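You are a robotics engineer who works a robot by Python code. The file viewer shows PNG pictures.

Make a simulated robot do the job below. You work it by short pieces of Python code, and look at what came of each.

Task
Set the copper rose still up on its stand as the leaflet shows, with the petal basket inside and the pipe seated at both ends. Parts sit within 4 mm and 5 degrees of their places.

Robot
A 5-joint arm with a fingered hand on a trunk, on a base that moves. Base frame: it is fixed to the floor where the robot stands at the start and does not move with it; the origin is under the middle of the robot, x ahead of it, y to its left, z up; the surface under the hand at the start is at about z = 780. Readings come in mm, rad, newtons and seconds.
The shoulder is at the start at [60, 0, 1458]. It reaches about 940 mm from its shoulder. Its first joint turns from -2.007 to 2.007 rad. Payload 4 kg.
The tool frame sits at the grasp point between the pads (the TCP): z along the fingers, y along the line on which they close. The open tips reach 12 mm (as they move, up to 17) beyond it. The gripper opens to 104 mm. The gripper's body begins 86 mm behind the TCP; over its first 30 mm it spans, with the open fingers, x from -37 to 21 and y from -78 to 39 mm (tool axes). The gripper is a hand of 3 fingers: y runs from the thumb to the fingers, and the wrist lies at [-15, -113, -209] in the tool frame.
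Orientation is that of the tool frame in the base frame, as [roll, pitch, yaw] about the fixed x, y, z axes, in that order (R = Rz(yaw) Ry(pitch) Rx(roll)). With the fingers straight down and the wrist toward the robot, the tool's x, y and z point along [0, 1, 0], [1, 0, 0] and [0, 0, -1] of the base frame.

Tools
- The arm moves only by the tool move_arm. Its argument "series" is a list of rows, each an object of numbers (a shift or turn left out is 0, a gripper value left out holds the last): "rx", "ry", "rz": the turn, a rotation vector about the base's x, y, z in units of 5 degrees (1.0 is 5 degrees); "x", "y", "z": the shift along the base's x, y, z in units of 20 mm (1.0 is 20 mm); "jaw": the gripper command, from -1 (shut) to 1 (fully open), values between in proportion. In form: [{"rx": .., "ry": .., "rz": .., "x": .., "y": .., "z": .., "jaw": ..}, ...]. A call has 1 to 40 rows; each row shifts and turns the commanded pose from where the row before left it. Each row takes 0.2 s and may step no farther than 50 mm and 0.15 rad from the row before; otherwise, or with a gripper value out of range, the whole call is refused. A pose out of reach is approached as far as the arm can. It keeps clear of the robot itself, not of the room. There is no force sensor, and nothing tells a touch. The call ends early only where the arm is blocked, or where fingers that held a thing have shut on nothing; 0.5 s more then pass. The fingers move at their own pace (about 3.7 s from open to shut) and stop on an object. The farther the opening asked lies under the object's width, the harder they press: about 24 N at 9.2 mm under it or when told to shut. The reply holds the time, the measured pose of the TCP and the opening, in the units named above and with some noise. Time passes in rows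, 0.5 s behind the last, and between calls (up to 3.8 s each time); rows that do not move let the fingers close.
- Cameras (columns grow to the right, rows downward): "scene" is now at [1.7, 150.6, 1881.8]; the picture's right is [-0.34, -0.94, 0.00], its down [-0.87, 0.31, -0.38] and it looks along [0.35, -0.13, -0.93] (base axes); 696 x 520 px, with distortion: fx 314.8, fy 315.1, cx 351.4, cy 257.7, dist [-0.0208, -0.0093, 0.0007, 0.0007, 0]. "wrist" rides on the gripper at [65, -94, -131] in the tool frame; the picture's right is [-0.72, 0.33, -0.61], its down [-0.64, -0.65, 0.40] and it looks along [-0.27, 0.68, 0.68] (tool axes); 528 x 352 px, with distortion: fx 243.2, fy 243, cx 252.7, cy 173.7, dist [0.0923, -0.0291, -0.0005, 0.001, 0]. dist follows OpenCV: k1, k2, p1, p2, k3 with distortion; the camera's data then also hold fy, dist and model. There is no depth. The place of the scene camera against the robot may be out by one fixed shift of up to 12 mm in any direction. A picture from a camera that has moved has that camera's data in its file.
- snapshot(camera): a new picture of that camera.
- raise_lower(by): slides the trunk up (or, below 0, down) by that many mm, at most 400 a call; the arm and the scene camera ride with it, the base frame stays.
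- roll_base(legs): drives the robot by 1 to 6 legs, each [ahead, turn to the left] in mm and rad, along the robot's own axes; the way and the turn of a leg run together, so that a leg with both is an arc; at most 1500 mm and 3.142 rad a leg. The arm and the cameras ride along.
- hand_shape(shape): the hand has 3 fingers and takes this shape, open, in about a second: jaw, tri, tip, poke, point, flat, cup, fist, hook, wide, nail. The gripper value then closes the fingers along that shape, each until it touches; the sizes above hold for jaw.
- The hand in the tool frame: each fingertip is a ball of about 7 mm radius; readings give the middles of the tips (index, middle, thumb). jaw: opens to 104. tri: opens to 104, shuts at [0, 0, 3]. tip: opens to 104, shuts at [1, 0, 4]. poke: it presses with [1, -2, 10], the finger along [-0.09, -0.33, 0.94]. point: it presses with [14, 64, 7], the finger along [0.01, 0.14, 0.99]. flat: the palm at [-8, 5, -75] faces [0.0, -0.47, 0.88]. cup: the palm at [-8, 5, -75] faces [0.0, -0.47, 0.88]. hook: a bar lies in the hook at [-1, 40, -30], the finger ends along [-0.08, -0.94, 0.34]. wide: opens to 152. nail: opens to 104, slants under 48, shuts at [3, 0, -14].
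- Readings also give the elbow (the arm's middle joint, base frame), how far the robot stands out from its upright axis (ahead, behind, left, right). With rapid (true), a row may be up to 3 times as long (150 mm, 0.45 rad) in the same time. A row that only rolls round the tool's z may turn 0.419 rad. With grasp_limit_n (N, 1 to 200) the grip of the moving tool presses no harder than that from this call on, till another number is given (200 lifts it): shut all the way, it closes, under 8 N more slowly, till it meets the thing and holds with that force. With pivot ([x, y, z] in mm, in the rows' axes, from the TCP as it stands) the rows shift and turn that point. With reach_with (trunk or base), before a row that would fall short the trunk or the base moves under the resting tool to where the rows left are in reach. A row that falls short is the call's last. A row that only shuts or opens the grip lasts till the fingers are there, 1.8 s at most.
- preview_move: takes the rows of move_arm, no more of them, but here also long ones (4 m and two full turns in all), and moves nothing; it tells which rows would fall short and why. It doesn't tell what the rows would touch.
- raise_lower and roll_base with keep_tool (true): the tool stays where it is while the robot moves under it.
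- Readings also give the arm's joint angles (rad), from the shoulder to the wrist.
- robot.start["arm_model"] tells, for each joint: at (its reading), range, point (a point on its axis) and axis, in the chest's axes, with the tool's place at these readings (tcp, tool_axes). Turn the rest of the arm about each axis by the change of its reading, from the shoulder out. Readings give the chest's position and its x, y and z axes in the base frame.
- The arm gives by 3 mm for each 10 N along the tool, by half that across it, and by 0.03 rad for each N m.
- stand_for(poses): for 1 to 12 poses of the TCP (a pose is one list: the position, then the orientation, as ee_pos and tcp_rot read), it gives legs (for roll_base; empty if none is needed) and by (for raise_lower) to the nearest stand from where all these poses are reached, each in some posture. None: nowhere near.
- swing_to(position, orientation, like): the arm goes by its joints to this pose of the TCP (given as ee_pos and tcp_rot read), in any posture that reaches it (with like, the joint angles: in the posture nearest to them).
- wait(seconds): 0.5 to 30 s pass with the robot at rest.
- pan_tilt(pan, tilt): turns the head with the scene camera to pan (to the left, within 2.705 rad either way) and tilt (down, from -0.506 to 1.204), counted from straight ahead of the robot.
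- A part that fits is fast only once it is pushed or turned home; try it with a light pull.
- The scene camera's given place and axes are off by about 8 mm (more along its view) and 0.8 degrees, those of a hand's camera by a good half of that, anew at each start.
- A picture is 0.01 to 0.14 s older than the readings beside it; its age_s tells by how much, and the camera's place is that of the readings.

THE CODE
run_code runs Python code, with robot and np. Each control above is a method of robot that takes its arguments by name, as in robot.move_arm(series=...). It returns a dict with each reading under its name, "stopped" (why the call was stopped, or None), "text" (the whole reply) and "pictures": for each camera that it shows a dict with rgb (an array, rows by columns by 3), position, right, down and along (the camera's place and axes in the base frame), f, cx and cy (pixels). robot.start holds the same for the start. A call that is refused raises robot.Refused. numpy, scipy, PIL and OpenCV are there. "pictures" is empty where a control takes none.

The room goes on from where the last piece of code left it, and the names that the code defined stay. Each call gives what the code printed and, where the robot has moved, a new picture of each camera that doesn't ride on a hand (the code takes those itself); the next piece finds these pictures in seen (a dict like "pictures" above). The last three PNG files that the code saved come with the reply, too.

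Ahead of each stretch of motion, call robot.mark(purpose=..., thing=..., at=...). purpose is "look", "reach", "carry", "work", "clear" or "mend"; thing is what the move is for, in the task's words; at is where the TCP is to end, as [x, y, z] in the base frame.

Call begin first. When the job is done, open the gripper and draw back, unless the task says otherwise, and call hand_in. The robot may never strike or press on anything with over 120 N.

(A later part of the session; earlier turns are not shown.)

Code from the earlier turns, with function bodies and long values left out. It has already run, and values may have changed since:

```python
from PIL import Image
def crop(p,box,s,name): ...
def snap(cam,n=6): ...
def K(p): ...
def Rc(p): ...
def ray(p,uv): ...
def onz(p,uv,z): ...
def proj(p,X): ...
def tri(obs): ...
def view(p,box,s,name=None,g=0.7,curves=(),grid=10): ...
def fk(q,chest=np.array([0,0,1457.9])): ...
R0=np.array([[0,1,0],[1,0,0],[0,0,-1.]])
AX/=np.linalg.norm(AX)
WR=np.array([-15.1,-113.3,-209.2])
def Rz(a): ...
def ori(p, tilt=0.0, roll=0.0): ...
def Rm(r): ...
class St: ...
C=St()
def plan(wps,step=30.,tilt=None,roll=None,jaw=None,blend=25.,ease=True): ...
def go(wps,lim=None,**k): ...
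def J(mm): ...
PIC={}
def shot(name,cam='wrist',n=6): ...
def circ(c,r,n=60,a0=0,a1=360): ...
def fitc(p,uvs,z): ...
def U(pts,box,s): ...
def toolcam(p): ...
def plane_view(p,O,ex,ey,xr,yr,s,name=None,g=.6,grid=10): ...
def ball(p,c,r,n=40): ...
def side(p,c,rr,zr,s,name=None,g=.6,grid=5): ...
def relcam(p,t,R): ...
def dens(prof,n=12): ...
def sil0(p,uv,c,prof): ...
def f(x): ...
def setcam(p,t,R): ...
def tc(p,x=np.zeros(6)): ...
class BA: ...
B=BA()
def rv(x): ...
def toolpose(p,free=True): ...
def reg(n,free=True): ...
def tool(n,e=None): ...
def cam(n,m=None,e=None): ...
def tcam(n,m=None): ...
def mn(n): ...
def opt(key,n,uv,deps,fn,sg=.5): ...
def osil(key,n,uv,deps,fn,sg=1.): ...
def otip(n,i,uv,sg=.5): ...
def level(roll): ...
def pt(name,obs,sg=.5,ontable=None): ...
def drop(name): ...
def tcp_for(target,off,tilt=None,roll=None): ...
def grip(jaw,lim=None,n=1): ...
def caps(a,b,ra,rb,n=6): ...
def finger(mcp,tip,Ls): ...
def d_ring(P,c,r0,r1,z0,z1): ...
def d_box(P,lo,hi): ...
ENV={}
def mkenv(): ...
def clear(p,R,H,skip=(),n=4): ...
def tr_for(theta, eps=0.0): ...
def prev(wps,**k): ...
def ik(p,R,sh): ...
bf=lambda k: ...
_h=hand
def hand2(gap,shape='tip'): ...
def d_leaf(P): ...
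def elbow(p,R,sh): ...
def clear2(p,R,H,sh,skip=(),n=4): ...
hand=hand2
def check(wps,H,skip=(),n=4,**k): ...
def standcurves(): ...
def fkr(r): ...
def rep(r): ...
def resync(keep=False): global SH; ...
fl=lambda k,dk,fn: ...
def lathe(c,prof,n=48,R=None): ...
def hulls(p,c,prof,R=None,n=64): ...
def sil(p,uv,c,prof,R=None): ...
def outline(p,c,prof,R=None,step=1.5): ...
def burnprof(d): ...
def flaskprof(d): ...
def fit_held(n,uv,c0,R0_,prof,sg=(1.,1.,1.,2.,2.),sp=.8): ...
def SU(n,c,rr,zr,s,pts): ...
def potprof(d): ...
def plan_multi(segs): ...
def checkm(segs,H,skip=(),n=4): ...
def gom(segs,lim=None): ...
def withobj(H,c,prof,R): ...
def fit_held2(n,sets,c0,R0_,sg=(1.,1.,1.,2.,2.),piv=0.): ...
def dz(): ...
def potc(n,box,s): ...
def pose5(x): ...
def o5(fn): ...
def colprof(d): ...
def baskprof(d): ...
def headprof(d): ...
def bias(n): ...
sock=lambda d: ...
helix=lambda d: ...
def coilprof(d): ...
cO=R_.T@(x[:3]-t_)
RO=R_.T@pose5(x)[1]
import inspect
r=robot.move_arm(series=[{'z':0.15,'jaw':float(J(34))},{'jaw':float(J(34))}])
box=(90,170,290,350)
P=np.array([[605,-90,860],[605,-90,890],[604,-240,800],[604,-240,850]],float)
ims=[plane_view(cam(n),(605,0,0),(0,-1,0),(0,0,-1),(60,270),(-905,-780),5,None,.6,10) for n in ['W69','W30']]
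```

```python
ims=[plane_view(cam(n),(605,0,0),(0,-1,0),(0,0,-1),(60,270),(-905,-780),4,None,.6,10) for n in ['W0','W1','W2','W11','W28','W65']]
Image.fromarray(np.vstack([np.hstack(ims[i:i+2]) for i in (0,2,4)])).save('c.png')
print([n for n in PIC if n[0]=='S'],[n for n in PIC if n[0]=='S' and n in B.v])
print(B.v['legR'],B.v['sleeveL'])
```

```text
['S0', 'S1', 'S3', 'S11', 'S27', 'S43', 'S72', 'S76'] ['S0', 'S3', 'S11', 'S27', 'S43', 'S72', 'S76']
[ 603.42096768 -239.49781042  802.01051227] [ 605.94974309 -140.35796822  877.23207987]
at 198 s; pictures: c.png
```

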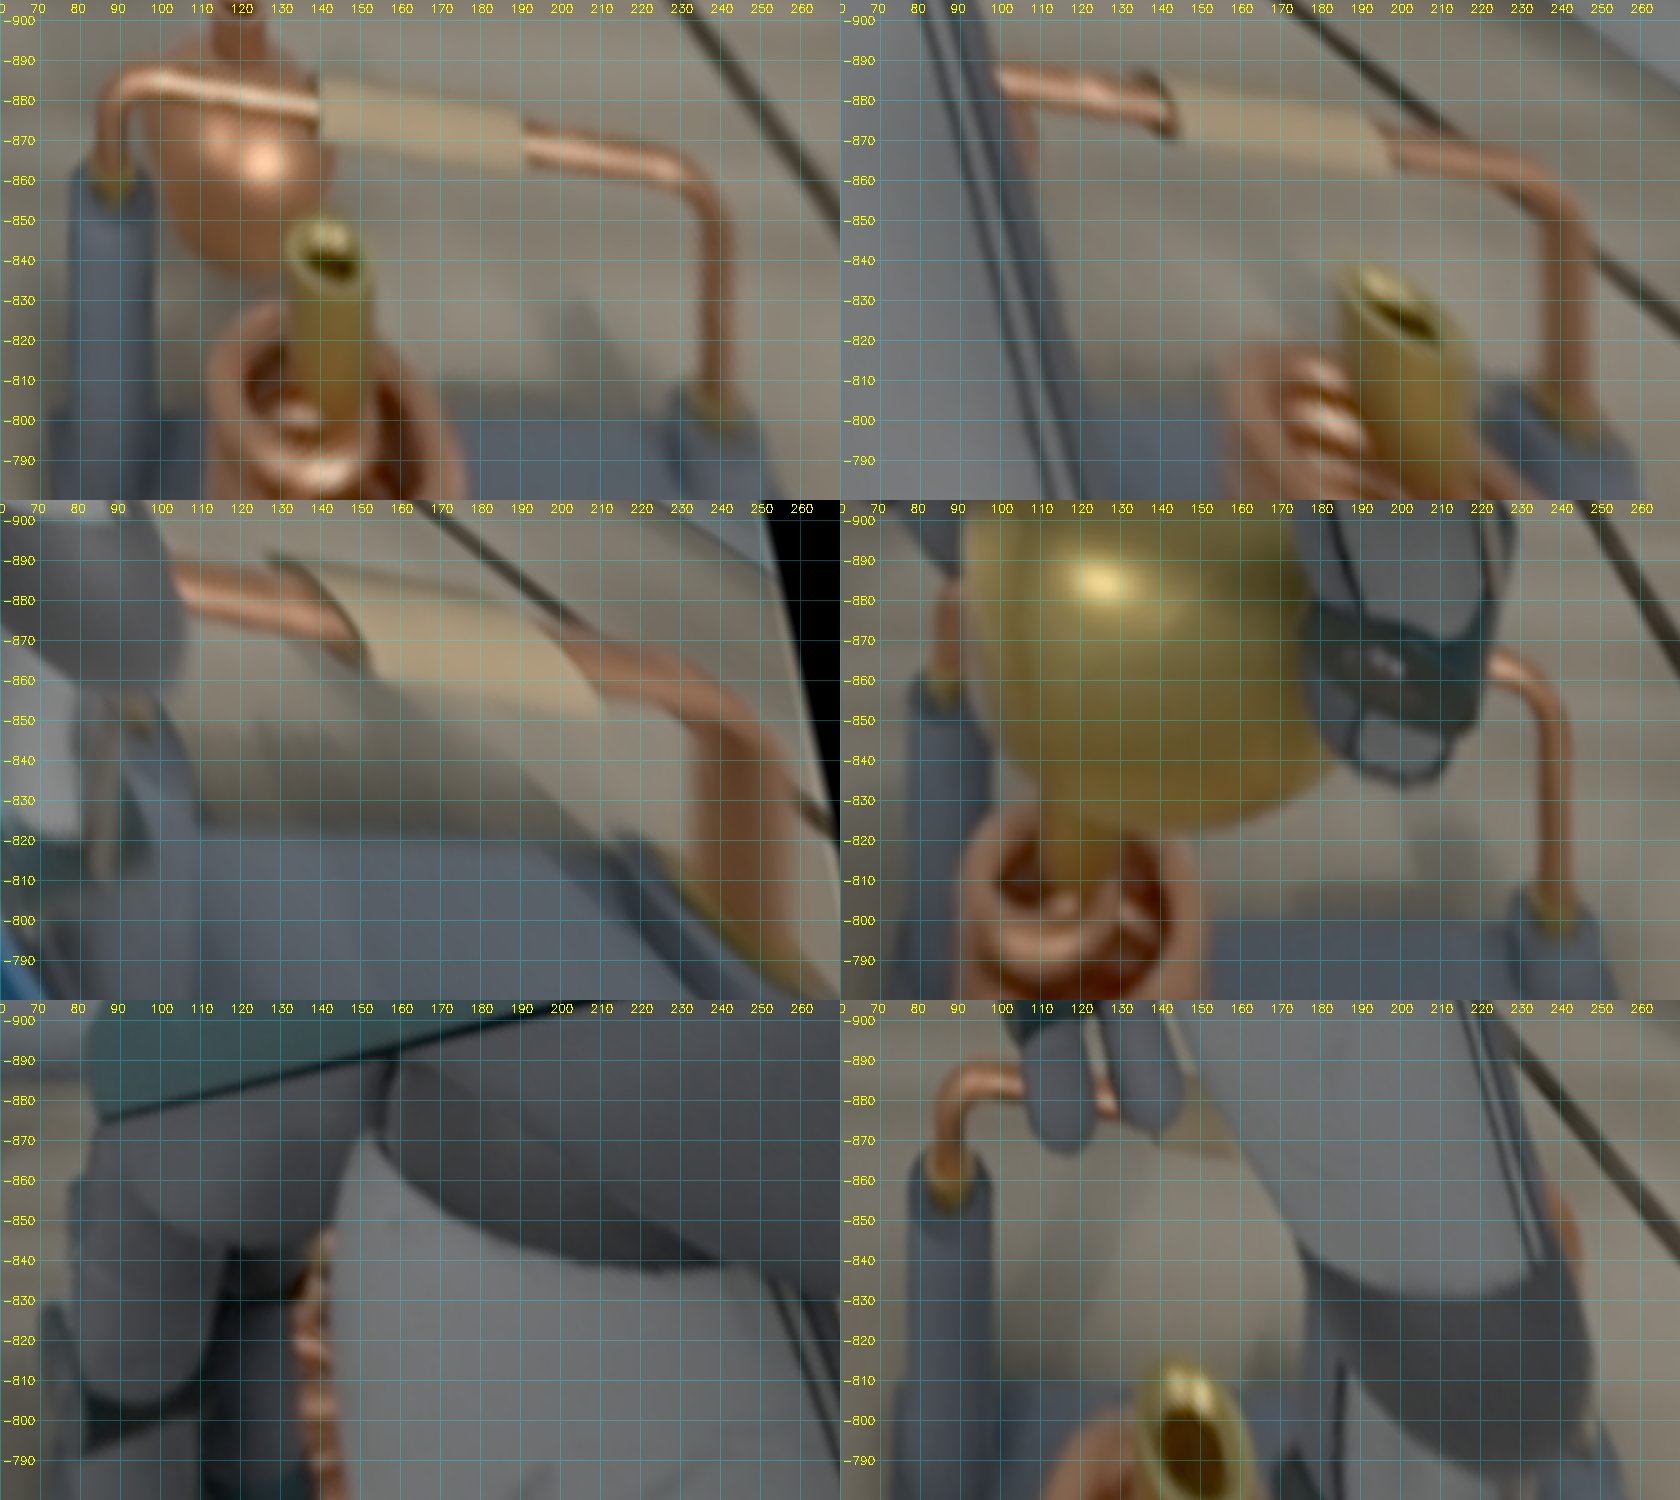

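```python
def PV(n,pts): return proj(cam(n),np.array([[605,-a,b] for a,b in pts],float))
# pipe frame: origin at left collar centre; +y toward left; dims: spacing, drop of right collar, top line z at mid, slope, sleeve half length
B.var('pipe0',np.array([607,-88.5,860,0,0,-1.2]))
B.add(('pipe0','up'),['pipe0'],lambda x:x[3:5]/0.4)
B.var('piped',np.array([150,58,14,0.166,25.]))
B.add(('piped','sp'),['piped'],lambda d:(d[:1]-150)/0.3)
def pp(x,q): return x[:3]+np.array(q,float)@rv(x[3:6]).T
def pline(kind,d):
    if kind=='L': return [[0,0,0],[0,0,20]]
    if kind=='R': return [[0,-d[0],-d[1]],[0,-d[0],-10]]
    if kind=='T': return [[0,-10,d[2]+d[3]*65],[0,-140,d[2]-d[3]*65]]
def ppoint(kind,d):
    return dict(cL=[0,0,0],cR=[0,-d[0],-d[1]],sL=[0,-75+d[4],d[2]+d[3]*d[4]],sR=[0,-75-d[4],d[2]-d[3]*d[4]])[kind]
def ldist(c,uv,A):
    r=ray(c,np.atleast_2d(uv)); r=r/np.linalg.norm(r,axis=1)[:,None]
    nrm=np.cross(A[0]-c['position'],A[1]-c['position']); nrm/=np.linalg.norm(nrm)
    return r@nrm*(243 if c['rgb'].shape[1]==528 else 315)
def oline(key,n,kind,uv,var='pipe0',sg=.5): B.add((key,kind,n),[mn(n),n,var,'piped'],lambda m,e,x,d:ldist(cam(n,m,e),uv,pp(x,pline(kind,d)))/sg)
def opp(key,n,kind,uv,var='pipe0',sg=.6): opt(key+kind,n,np.array(uv,float),[var,'piped'],lambda x,d:pp(x,ppoint(kind,d)),sg)
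OB={'W0':dict(L=[(88.3,872)],T=[(110,883.2),(130,879.8),(210,866.2)],R=[(239,835),(239.2,815)],cL=(88.5,860),cR=(239.5,802),sL=(140.3,877.7),sR=(190.5,869.8)),
'W1':dict(T=[(115,882.5),(210,866.3)],R=[(241.3,830)],sL=(139.5,879)),
'W2':dict(T=[(115,881.8)],R=[(244,830)]),
'W11':dict(L=[(88,872)],R=[(238.8,825)],cR=(238.8,801.5),cL=(88,860)),
'W65':dict(L=[(87.5,872)],T=[(102,884.7)],cL=(87.7,860)),
'W69':dict(L=[(87.7,872)],T=[(108,884)],R=[(240.6,840)],cL=(87.8,860)),
'W30':dict(L=[(87,872)],T=[(115,883.6)],cL=(86.8,861),sL=(138.5,878.7))}
for n,o in OB.items():
    for k,v in o.items():
        if k in 'LRT': oline('pipe0',n,k,PV(n,v))
        else: opp('pipe0',n,k,PV(n,[v])[0])
bx=(20,170,320,352)
oline('pipe0','W54','T',U([(640,470),(800,670)],bx,4),sg=1.5)
opt('pipe0ct','W54',U([(290,318)],bx,4)[0],['pipe0'],lambda x:pp(x,[0,0,1.5]),2.)
bx=(90,170,290,350)
for k,q in dict(sC=(109,967),sD=(666,679),ps1=(1006,973)).items(): pt(k,dict(W76=U([q],bx,6)[0]))
B.solve(); print(B.v['pipe0'].round(2),B.v['piped'].round(2))
def pipecurve(d,n=60):
    t=np.linspace(0,1,n)[:,None]; out=[]
    for k in 'LTR':
        A=np.array(pline(k,d),float); out.append(A[0]+t*(A[1]-A[0]))
    return np.vstack(out)
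x=B.v['pipe0'];d=B.v['piped']
cv=[pp(x,pipecurve(d)),circ(pp(x,[0,0,1.5]),5.7),circ(pp(x,[0,0,-1.5]),10),circ(pp(x,[0,-d[0],-d[1]-1.5]),10)]
a=view(cam('W54'),(20,170,320,352),3,None,curves=cv,grid=20)
b=view(cam('W0'),(100,15,250,125),6,None,curves=cv,grid=20)
Image.fromarray(np.vstack([a,b])).save('a.png')
print(AX,WR,R0); print([(j['range']) for j in robot.start['arm_model']['joints']] if 'joints' in robot.start['arm_model'] else robot.start['arm_model'])
print({k:v for k,v in ENV.items()})
```

```text
[605.1  -87.92 860.21   0.11  -0.    -1.05] [149.98  55.48  15.22   0.16  24.05]
[ 0.60177445  0.         -0.79866609] [ -15.1 -113.3 -209.2] [[ 0.  1.  0.]
 [ 1.  0.  0.]
 [ 0.  0. -1.]]
{'at': [0.58905, 1.21283, 0.0, 2.53038, 0.0, -1.24739, 0.00925], 'range': [[-1.95477, 1.95477], [-0.31416, 2.70526], [0.0, 0.0], [0.03491, 2.56563], [0.0, 0.0], [-2.00713, 2.00713], [-3.00197, 3.00197]], 'point': [[60.0, 0.0, -99.9], [60.0, 0.0, 0.1], [139.2, -53.0, 35.7], [335.1, -183.9, 84.0], [307.4, -165.3, -30.7], [193.9, -89.5, -229.5], [228.9, -112.9, -285.5]], 'axis': [[0.0, 0.0, -1.0], [0.5555, 0.8315, 0.0], [0.0, 0.0, 0.0], [0.5555, 0.8315, 0.0], [0.0, 0.0, 0.0], [0.5555, 0.8315, 0.0], [0.5004, -0.3343, -0.7987]], 'slides': [False, False, False, False, False, False, False], 'tcp': [296.9, -139.7, -438.7], 'tool_axes': [[0.5616, 0.8274, 0.0055], [0.8274, -0.5616, -0.0001], [0.003, 0.0046, -1.0]]}
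{'Lring': <function mkenv.<locals>.<lambda> at 0x7f995670cea0>, 'Lrim': <function mkenv.<locals>.<lambda> at 0x7f995670d300>, 'Lpost39': <function mkenv.<locals>.<lambda> at 0x7f995670c680>, 'Lpost-41': <function mkenv.<locals>.<lambda> at 0x7f995670d120>, 'Rrring': <function mkenv.<locals>.<lambda> at 0x7f995670d3a0>, 'Rrrim': <function mkenv.<locals>.<lambda> at 0x7f995670ce00>, 'Rrpost39': <function mkenv.<locals>.<lambda> at 0x7f995670d080>, 'Rrpost-41': <function mkenv.<locals>.<lambda> at 0x7f995670d6c0>, 'table': <function mkenv.<locals>.<lambda> at 0x7f995670d260>, 'board': <function mkenv.<locals>.<lambda> at 0x7f995670d440>, 'leaf': <function d_leaf at 0x7f995669ce00>, 'wall': <function mkenv.<locals>.<lambda> at 0x7f995670d760>, 'pipe': <function <lambda> at 0x7f99566bafc0>, 'burner': <function <lambda> at 0x7f995670cf40>, 'flask': <function <lambda> at 0x7f99566e28e0>, 'pot': <function <lambda> at 0x7f99566e0860>, 'col': <function <lambda> at 0x7f99566a4220>, 'head': <function <lambda> at 0x7f99566cb060>, 'bucket': <function <lambda> at 0x7f99565994e0>}
at 198 s; pictures: a.png
```

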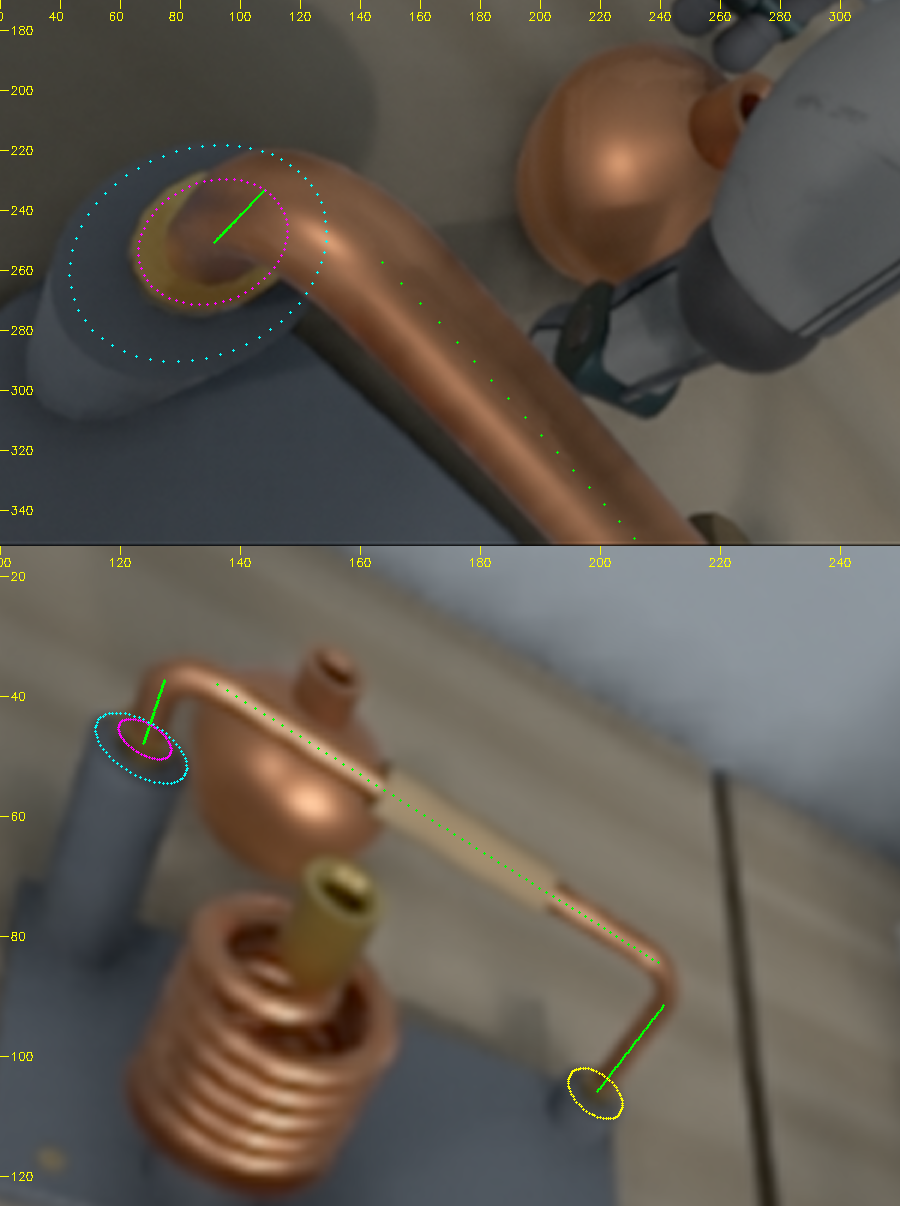

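```python
from scipy.optimize import brentq
print('atc',B.v['atc'],B.v['leafbr'],B.v['leaftr'])
TV=-np.arcsin(AX[0])
x=B.v['pipe0'];d=B.v['piped']
A=pp(x,pline('T',d)); dp=(A[1]-A[0])/np.linalg.norm(A[1]-A[0])
G=pp(x,[0,-75.5,d[2]-0.5*d[3]]); print(G,dp)
rollG=brentq(lambda r:ori(G,TV,r)[:,1]@dp,-.6,.6); RG=ori(G,TV,rollG); print(rollG,RG.round(3),RG.T@dp)
print([ (n,bias(n).round(1)) for n in ['W53','W54','W65','W66','W69','W72','W73','W74','W76']])
Pp=np.array([419,125,1060.]); rollP=brentq(lambda r:ori(Pp,TV,r)[:,1]@dp,-1.2,1.2); print(rollP, ori(Pp,TV,rollP).round(3))
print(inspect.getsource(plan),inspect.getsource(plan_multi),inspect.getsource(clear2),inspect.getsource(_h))
view(cam('S11'),(250,0,620,260),3,'a.png',grid=20)
```

```text
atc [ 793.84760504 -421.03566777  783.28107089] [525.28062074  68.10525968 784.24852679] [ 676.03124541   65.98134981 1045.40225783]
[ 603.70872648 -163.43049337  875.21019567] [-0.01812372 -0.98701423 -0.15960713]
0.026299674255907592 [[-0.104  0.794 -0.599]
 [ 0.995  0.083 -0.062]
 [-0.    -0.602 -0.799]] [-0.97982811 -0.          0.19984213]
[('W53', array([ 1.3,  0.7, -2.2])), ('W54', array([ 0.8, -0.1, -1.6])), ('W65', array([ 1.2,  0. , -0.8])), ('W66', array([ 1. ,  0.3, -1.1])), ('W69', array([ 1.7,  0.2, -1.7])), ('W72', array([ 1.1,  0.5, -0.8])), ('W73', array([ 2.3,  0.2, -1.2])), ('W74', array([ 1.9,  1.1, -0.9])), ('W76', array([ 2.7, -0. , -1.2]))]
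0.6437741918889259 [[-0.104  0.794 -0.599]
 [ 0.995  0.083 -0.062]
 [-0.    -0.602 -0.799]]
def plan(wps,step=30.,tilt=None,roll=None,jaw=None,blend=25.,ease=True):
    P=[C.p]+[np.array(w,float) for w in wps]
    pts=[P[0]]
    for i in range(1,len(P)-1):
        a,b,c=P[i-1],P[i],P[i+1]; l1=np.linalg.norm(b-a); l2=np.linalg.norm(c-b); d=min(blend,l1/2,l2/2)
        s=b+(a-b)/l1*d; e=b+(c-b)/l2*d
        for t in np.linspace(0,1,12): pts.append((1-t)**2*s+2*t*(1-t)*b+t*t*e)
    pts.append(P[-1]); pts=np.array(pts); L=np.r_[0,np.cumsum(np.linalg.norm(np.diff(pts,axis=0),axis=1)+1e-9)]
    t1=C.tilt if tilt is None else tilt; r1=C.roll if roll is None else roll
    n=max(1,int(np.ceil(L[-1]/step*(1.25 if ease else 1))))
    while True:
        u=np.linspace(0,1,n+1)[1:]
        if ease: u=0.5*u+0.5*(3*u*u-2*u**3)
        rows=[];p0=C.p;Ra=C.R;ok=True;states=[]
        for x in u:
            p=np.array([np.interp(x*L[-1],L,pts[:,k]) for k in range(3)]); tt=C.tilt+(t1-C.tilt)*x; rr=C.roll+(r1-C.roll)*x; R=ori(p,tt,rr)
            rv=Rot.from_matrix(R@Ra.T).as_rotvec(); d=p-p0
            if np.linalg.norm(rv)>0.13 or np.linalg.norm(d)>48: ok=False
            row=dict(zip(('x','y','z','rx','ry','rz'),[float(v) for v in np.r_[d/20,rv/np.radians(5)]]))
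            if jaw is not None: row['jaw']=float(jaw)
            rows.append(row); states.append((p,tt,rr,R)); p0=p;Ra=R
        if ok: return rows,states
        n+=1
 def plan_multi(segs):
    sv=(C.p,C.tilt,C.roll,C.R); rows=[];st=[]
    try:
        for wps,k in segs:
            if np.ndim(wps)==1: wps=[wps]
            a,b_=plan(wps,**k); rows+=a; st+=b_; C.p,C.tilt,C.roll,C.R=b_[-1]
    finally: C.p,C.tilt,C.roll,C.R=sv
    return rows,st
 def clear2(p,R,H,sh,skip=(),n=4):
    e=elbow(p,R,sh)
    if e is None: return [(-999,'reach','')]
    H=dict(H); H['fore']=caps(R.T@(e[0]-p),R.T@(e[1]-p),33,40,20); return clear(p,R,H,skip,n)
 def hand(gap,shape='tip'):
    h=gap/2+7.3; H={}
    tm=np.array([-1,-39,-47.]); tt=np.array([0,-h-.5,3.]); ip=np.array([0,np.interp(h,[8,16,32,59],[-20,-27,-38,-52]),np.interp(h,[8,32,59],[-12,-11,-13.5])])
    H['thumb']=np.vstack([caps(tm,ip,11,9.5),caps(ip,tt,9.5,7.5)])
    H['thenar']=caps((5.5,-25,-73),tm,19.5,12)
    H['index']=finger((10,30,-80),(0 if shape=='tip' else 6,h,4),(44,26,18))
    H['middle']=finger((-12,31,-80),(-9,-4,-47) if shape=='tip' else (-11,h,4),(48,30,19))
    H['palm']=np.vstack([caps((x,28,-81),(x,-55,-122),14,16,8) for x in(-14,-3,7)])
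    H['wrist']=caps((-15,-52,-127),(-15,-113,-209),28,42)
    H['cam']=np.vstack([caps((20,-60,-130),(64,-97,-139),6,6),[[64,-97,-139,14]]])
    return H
at 198 s; pictures: a.png
```

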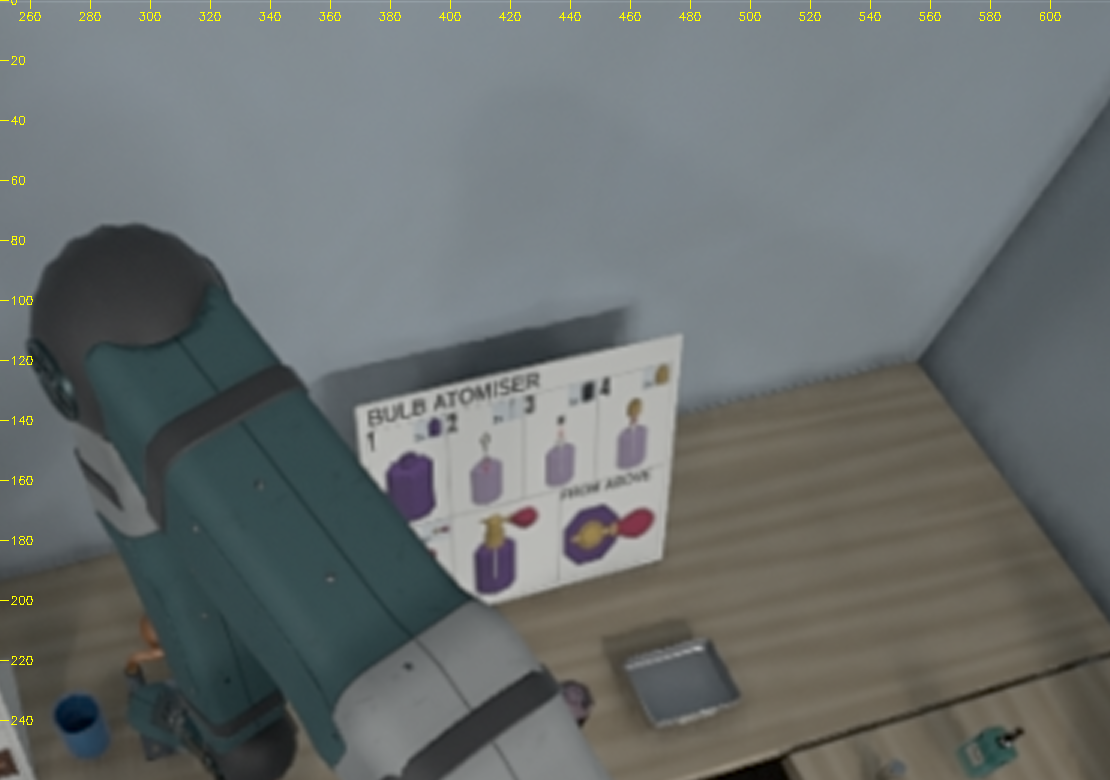

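```python
print(tri([(cam('S11'),np.array([369,135.5])),(cam('S76'),np.array([373,79.]))]))
def dcyl(c,r,z0,z1):
    def f(P):
        a=np.linalg.norm(P[:,:2]-np.array(c[:2]),axis=1)-r; b=np.maximum(z0-P[:,2],P[:,2]-z1)
        return np.where((a>0)&(b>0),np.hypot(a,b),np.maximum(a,b))
    return f
def dseg(A,r):
    A=np.array(A,float)
    def f(P):
        v=A[1]-A[0]; t=np.clip((P[:,:3]-A[0])@v/(v@v),0,1); return np.linalg.norm(P[:,:3]-A[0]-t[:,None]*v,axis=1)-r
    return f
ENV['coil']=dcyl((418,50.3),8.3,940,973.5)
ENV['pipe']=dseg(pp(x,[[0,0,d[2]+75*d[3]],[0,-150,d[2]-75*d[3]]]),6.5)
ENV['postL']=dcyl(x[:2],10.5,780,859); ENV['postR']=dcyl(pp(x,[0,-150,0]),10.5,780,803)
bG=np.array([1.2,0.2,-1.4])
TG=G+RG[:,2]*0.5+RG[:,0]*1.0-bG
PRE=TG-RG[:,2]*36
print(TG,PRE)
s1=[([[417.9,49.3,998],[438,28,1010]],dict(step=12,blend=12))]
s2=[([[600,-135,975],PRE],dict(step=32,blend=50,tilt=TV,roll=rollG,jaw=J(44)))]
a=checkm(s1,hand(34,'tip')); b=checkm(s1+s2,hand(44,'jaw'),skip=('bucket','coil')); c=checkm(s1+s2+[(TG,dict(step=8))],hand(44,'jaw'),skip=('bucket','coil'))
print(clear(np.array([438,28,1010.]),ori([438,28,1010.]),hand(104,'jaw')))
checkm(s1+s2,hand(104,'jaw'),skip=('bucket','coil'))
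if a>0 and b>5 and c>5:
    gom(s1); shot('W77'); reg('W77')
    robot.mark(purpose='reach',thing='pipe',at=TG.tolist())
    r=robot.hand_shape(shape='jaw'); rep(r)
    gom(s2); C.jaw=J(44); shot('W78'); reg('W78')
    cv=[pp(x,pipecurve(d)),circ(pp(x,[0,0,1.5]),5.7),circ(pp(x,[0,0,-1.5]),10),circ(pp(x,[0,-d[0],-d[1]-1.5]),10),[B.v['ps1'],B.v['ps2']]]
    view(cam('W78'),(0,0,528,352),2.5,'a.png',curves=cv,grid=20)
    view(cam('W77'),(40,100,290,330),5,'b.png',grid=20)
```

```text
(array([ 741.70788487, -418.55056083, 1057.13006408]), [array([-0.1,  0. ]), array([0.1, 0. ])])
[ 602.10587895 -162.66703762  876.21086262] [ 623.65323465 -160.42312101  904.9628417 ]
joints [ 0.45  2.29 -0.35] [ 0.56  2.3  -0.25] rows 7
    (8.3, 'index', 'coil', [418.0, 49.0, 971.0])
    (9.7, 'thumb', 'coil', [418.0, 49.0, 971.0])
    (10.1, 'index', 'bucket', [418.0, 49.0, 971.0])
    (10.4, 'thumb', 'bucket', [418.0, 49.0, 971.0])
joints [ 0.45  1.22 -0.35] [1.11 2.3  0.81] rows 19
    (26.8, 'index', 'pipe', [621.0, -158.0, 912.0])
    (29.6, 'middle', 'pipe', [623.0, -159.0, 908.0])
    (31.0, 'thumb', 'pipe', [624.0, -160.0, 905.0])
    (62.2, 'index', 'postL', [623.0, -159.0, 908.0])
joints [ 0.45  1.22 -0.35] [1.12 2.3  0.81] rows 25
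    (14.0, 'index', 'pipe', [605.0, -162.0, 880.0])
    (14.1, 'middle', 'pipe', [605.0, -162.0, 880.0])
    (17.6, 'thumb', 'pipe', [605.0, -162.0, 880.0])
    (43.0, 'thenar', 'pipe', [602.0, -163.0, 876.0])
[(57.0, 'thumb', 'coil'), (58.5, 'thumb', 'bucket'), (60.4, 'index', 'bucket'), (60.4, 'index', 'coil')]
joints [ 0.45  1.22 -0.35] [1.11 2.3  0.81] rows 19
    (45.4, 'index', 'pipe', [615.0, -151.0, 931.0])
    (48.4, 'middle', 'pipe', [617.0, -153.0, 926.0])
    (55.2, 'thumb', 'pipe', [624.0, -160.0, 905.0])
    (67.1, 'index', 'postL', [617.0, -153.0, 926.0])
t 200.3 stop None cmd [ 438.   28. 1010.] ee-cmd [ 2.6  1.9 -0.9] fk-cmd [ 1.7  1.5 -1.9] gap 34.5 dR [ 0.14 -0.3   0.05] q [-0.579, 0.457, 0.0, 2.292, 0.0, -0.257, 0.002] chest [4.4, -251.7, 1242.1]
t 201.2 stop None cmd [ 438.   28. 1010.] ee-cmd [ 2.4 -0.5 -1.9] fk-cmd [ 2.   1.  -1.7] gap 98.2 dR [ 0.14 -0.3   0.05] q [-0.578, 0.456, 0.0, 2.293, 0.0, -0.258, 0.0] chest [4.4, -251.6, 1242.1]
t 204.3 stop None cmd [ 623.7 -160.4  905. ] ee-cmd [ 0.3  0.2 -1. ] fk-cmd [ 1.8  0.7 -1.4] gap 44.3 dR [ 0.01 -0.06  0.1 ] q [-0.103, 1.115, 0.0, 1.222, 0.0, 0.803, 0.026] chest [4.5, -251.7, 1242.1]
at 204 s; pictures: scene, a.png, b.png
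```

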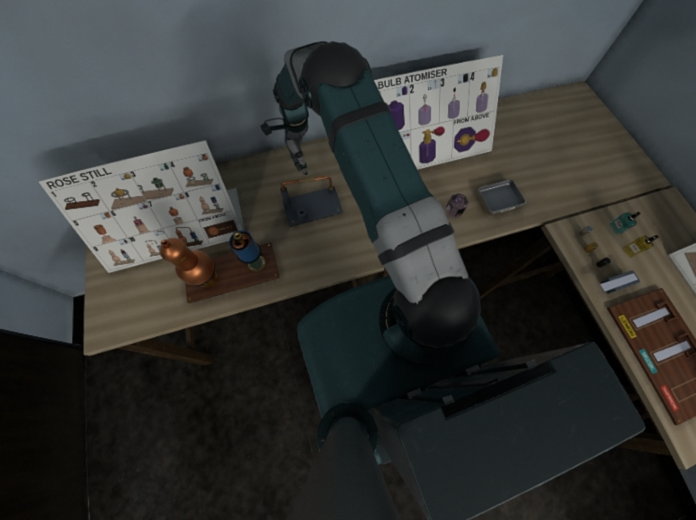

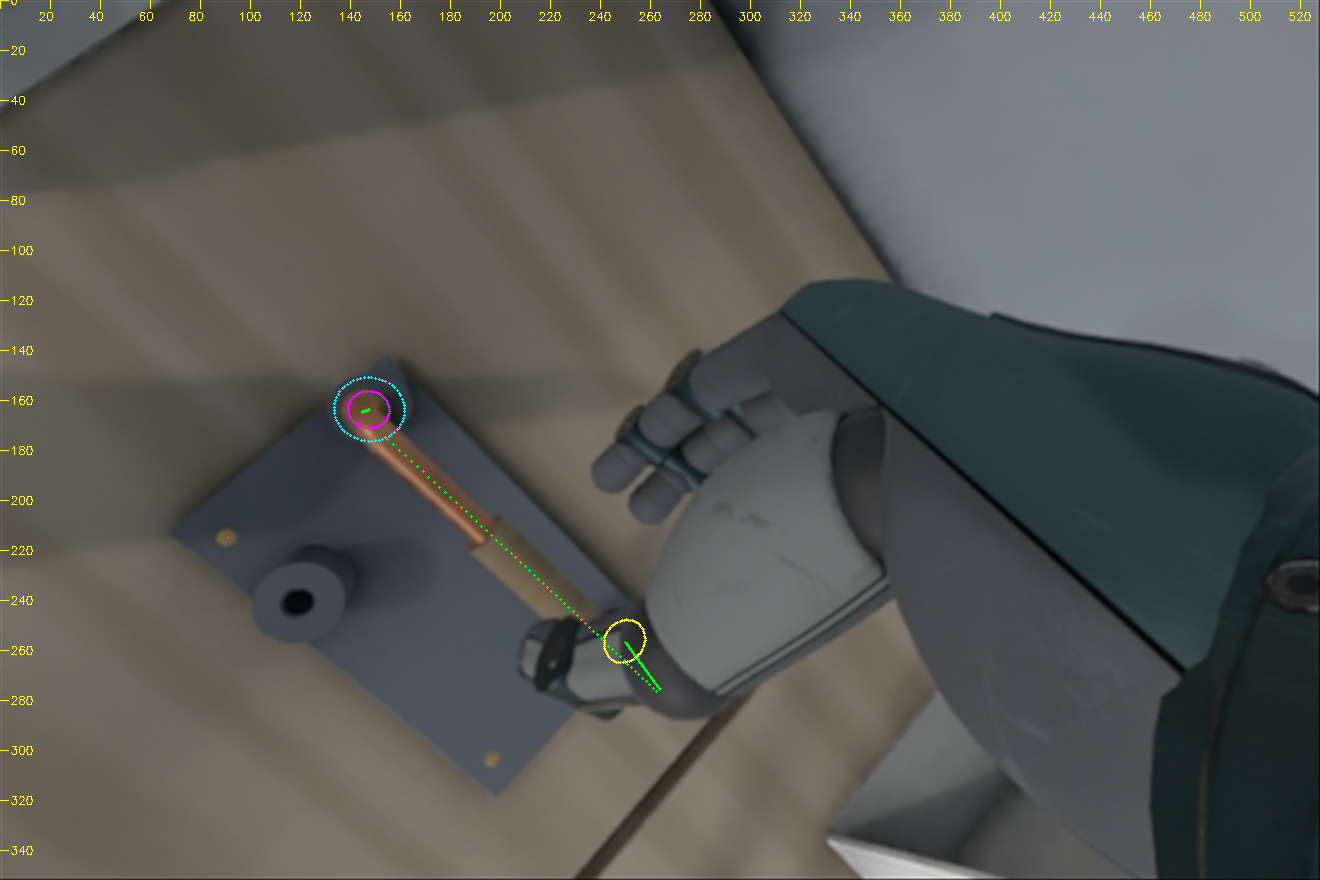

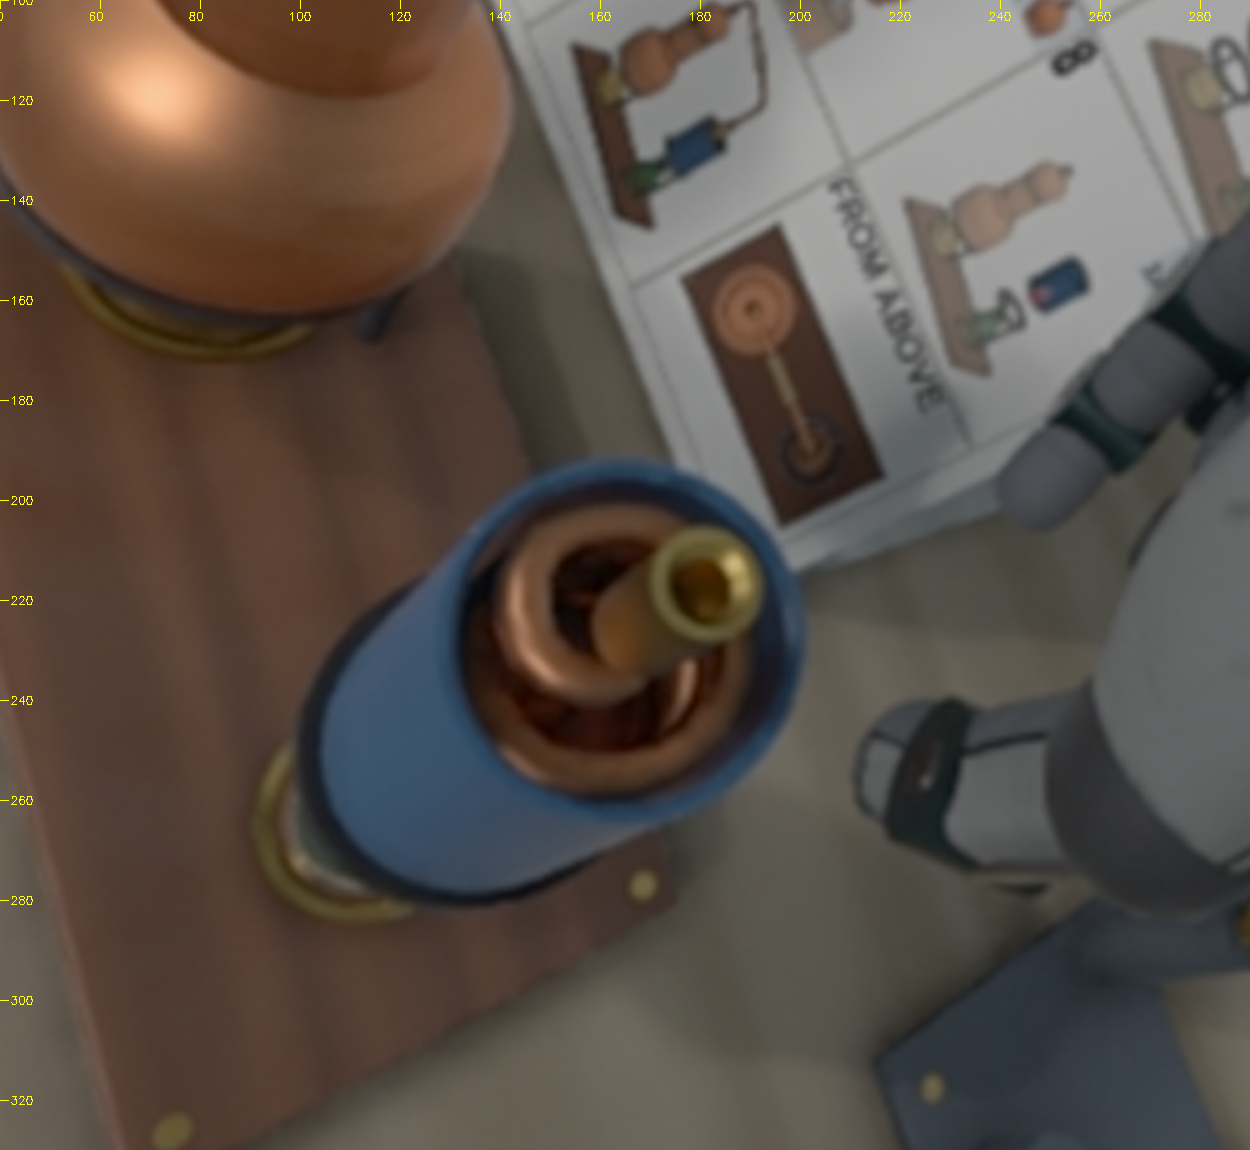

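```python
bx=(40,100,290,330)
for k,q in dict(sC=(171,1131),sD=(643,886),ps1=(932,1088)).items(): pt(k,dict(W77=U([q],bx,5)[0]))
pt('socktop',dict(W77=U([(706,585)],bx,5)[0],W76=U([(937,280)],(90,170,290,350),6)[0]))
shot('S78','scene'); reg('S78')
view(cam('W78'),(70,135,270,320),6,'a.png',grid=20)
view(cam('S78'),(150,140,360,310),6,'b.png',grid=20,curves=[pp(x,pipecurve(d,20)),[B.v[k] for k in ['ps1','ps2','sA','sB','sC','sD','socktop']]])
print(B.v['socktop'])
```

```text
[416.64312051  49.61571328 976.96081719]
at 204 s; pictures: a.png, b.png
```

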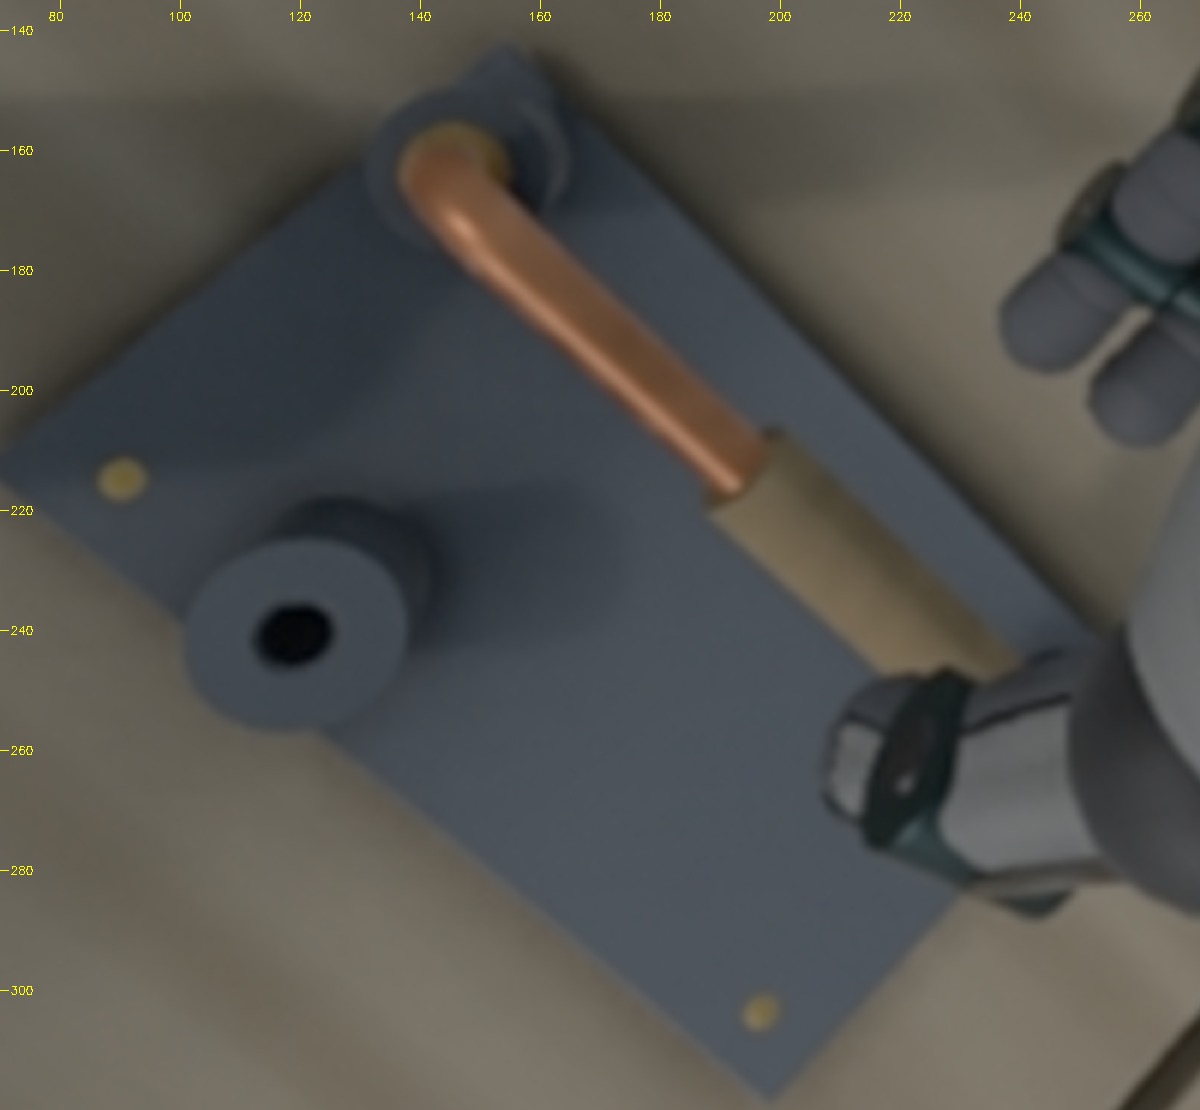

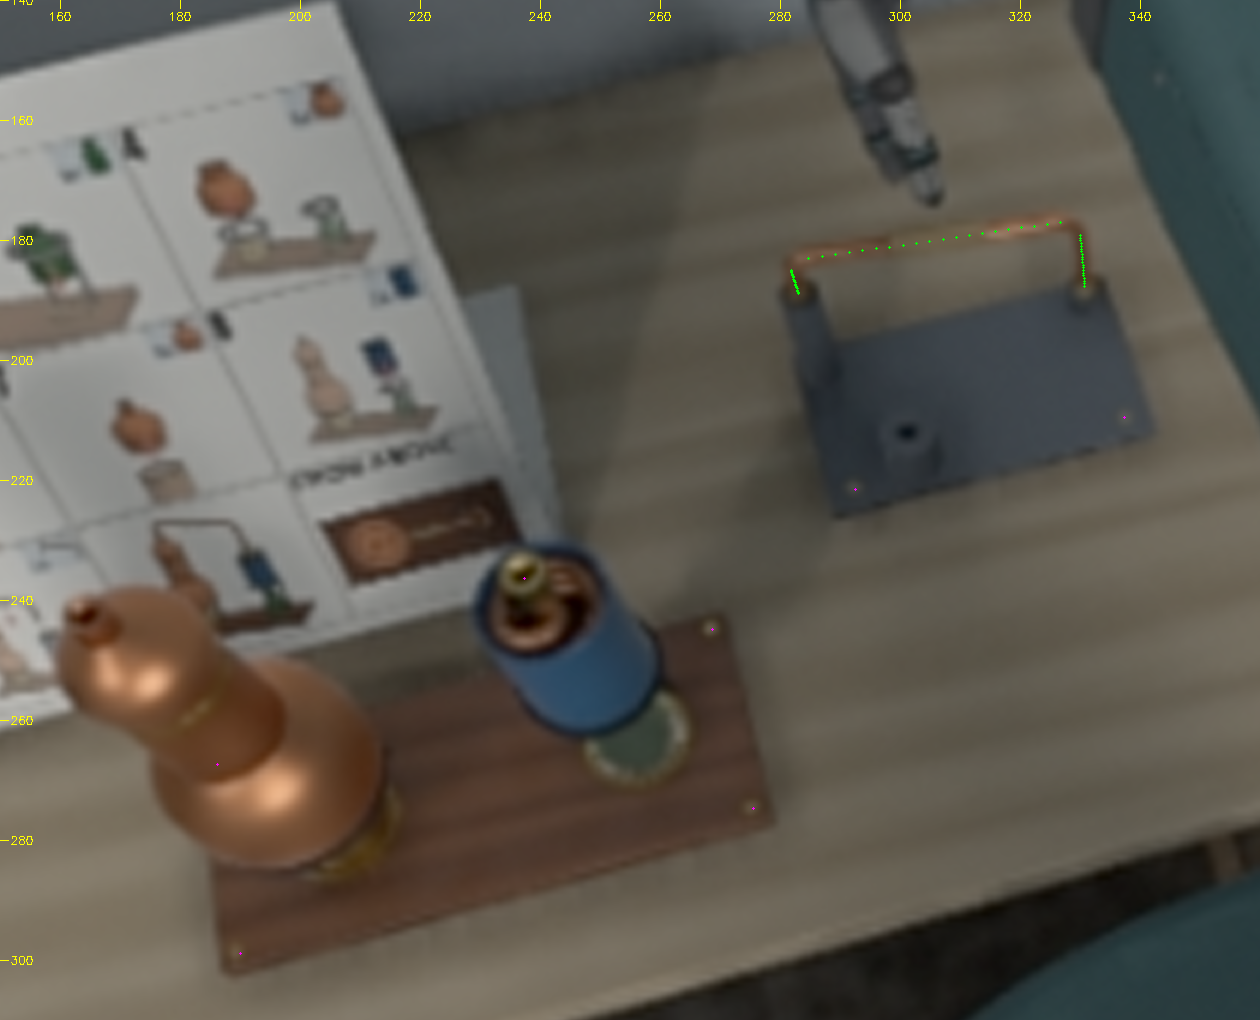

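```python
bx=(70,135,270,320)
for k,q in dict(ps1=(122,480),ps2=(761,1013)).items(): pt(k,dict(W78=U([q],bx,6)[0]),.3)
oline('pipe0','W78','T',U([(552,279),(680,406),(780,507),(880,603)],bx,6),sg=.5)
opt('pipe0ct','W78',U([(456,170)],bx,6)[0],['pipe0'],lambda x:pp(x,[0,0,1.5]),.5)
opp('pipe0','W78','sL',U([(742,470)],bx,6)[0])
bx=(150,140,360,310)
for k,q in dict(ps1=(855,489),ps2=(1125,419),sD=(711,628),sC=(752,808),sB=(238,952),socktop=(523,571)).items(): pt(k,dict(S78=U([q],bx,6)[0]),.3)
opp('pipe0','S78','cL',U([(799,293)],bx,6)[0],sg=.4); opp('pipe0','S78','cR',U([(1085,291)],bx,6)[0],sg=.4)
def spout(xh,dh): return xh[:3]+rv([xh[3],xh[4],0])@[0,0,dh[4]]
opt('spout','S78',U([(85,612)],bx,6)[0],['head1','headd'],spout,.4)
B.solve(); x=B.v['pipe0'];d=B.v['piped']
print(x.round(2),d.round(2),B.v['socktop'].round(1),spout(B.v['head1'],B.v['headd']).round(1),B.v['buck1'].round(1),B.v['buckd'].round(1))
print([(n,bias(n).round(1)) for n in ['W76','W77','W78']])
st=B.v['socktop']; bk=B.v['buck1']
cv=[circ(st,8.2),circ(np.r_[bk[:2],949.7],29),circ(st-[0,0,24.2],8.2)]
a=view(cam('W76'),(170,180,270,280),6,None,grid=20,curves=cv);b=view(cam('W77'),(115,180,215,280),6,None,grid=20,curves=cv)
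Image.fromarray(np.hstack([a,b])).save('a.png')
G=pp(x,[0,-75.5,d[2]-0.5*d[3]]); print(G, tool('W78'))
```

```text
[605.14 -87.69 860.17   0.23   0.02  -1.5 ] [149.84  54.51  15.92   0.15  24.3 ] [417.6  49.7 976. ] [ 420.2  200.1 1029. ] [417.7  50.3 873.5   0.3  -0.1] [29.8 76.5 26.4  6.5]
[('W76', array([ 2.7,  0.1, -1.1])), ('W77', array([ 2.3,  1. , -0.4])), ('W78', array([ 1. ,  0.2, -0.7]))]
[ 603.17957208 -163.22648792  875.71144548] (array([ 624.62982593, -160.26891887,  904.23438292]), array([[-0.10528962,  0.79545131, -0.5968009 ],
       [ 0.99444159,  0.08430162, -0.06308058],
       [ 0.00013376, -0.60012536, -0.79990595]]))
at 204 s; pictures: a.png
```

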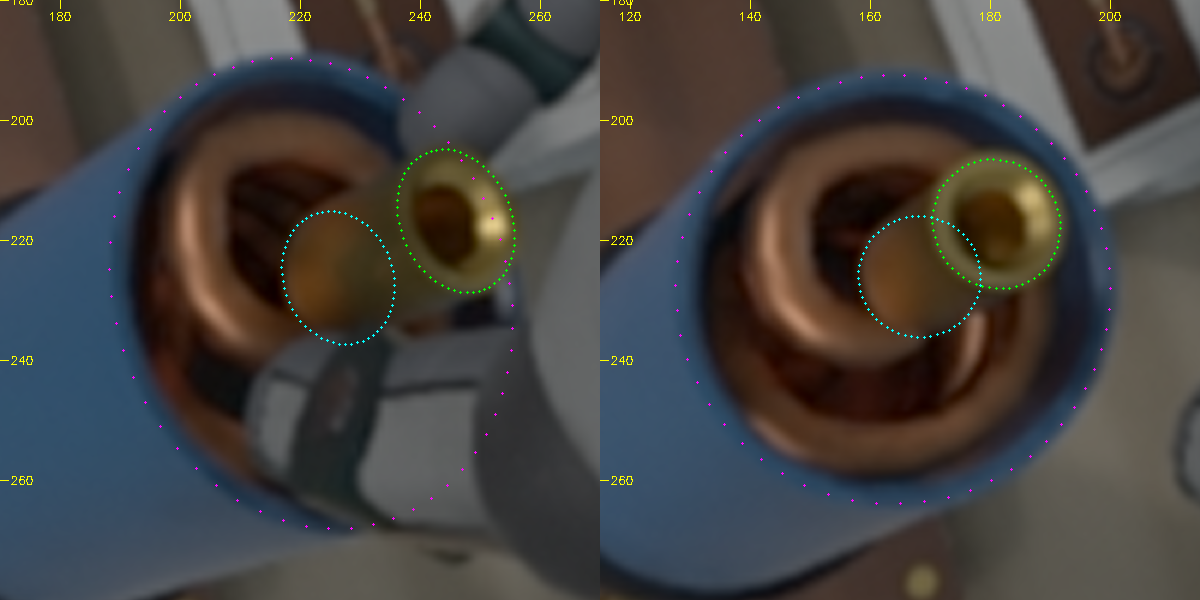

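```python
ph=tri([(cam('W78'),U([(293,635)],(70,135,270,320),6)[0]),(cam('S78'),U([(907,432)],(150,140,360,310),6)[0])]); print(ph,B.v['coil0'],B.v['coil2'],B.v['coiltop'])
A=pp(x,pline('T',d)); dp=(A[1]-A[0])/np.linalg.norm(A[1]-A[0])
rollG=brentq(lambda r:ori(G,TV,r)[:,1]@dp,-.6,.6); RG=ori(G,TV,rollG)
bG=np.array([1.0,0.2,-0.8])
TG=G+RG[:,2]*0.0+RG[:,0]*1.0-bG; print(TG,rollG)
robot.mark(purpose='reach',thing='pipe',at=TG.tolist())
go(TG,step=10,roll=rollG,jaw=J(30))
shot('W79'); reg('W79')
grip(-1,20)
shot('W80'); reg('W80',False)
cv=[pp(x,pipecurve(d)),circ(pp(x,[0,0,1.5]),6.2),circ(pp(x,[0,-d[0],-d[1]-1.5]),10),[B.v['ps1'],B.v['ps2']]]
view(cam('W79'),(70,110,350,340),4,'a.png',curves=cv,grid=20)
view(cam('W80'),(70,110,350,340),4,'b.png',curves=cv,grid=20)
```

```text
(array([ 534.3837299 , -120.85930582,  817.49703133]), [array([0.1, 0.1]), array([-0.,  0.])]) [ 534.24438089 -121.16441828  905.67966502    0.46907866    0.25363104] [ 533.59675225 -122.36399802  905.1472869     0.29158715    0.57453556] [ 534.26518621 -121.03251585  905.62946745]
[ 602.09000066 -162.43050751  876.51144548] 0.03999461452277746
t 205.8 stop None cmd [ 602.1 -162.4  876.5] ee-cmd [ 2.5  0.9 -1.1] fk-cmd [ 1.9  1.5 -2.3] gap 29.3 dR [-0.    0.05  0.45] q [-0.105, 1.126, 0.0, 1.307, 0.0, 0.709, 0.037] chest [4.4, -251.6, 1242.1]
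t 207.5 stop None cmd [ 602.1 -162.4  876.5] ee-cmd [ 2.7  0.5 -1.2] fk-cmd [ 1.9  1.3 -2.4] gap 8.0 dR [-0.    0.05  0.45] q [-0.105, 1.126, 0.0, 1.307, 0.0, 0.709, 0.035] chest [4.5, -251.8, 1242.1]
[[6.3, 9.3, 3.2], [-11.3, 10.4, 3.2], [0.2, -12.0, 2.7]]
at 207 s; pictures: scene, a.png, b.png
```

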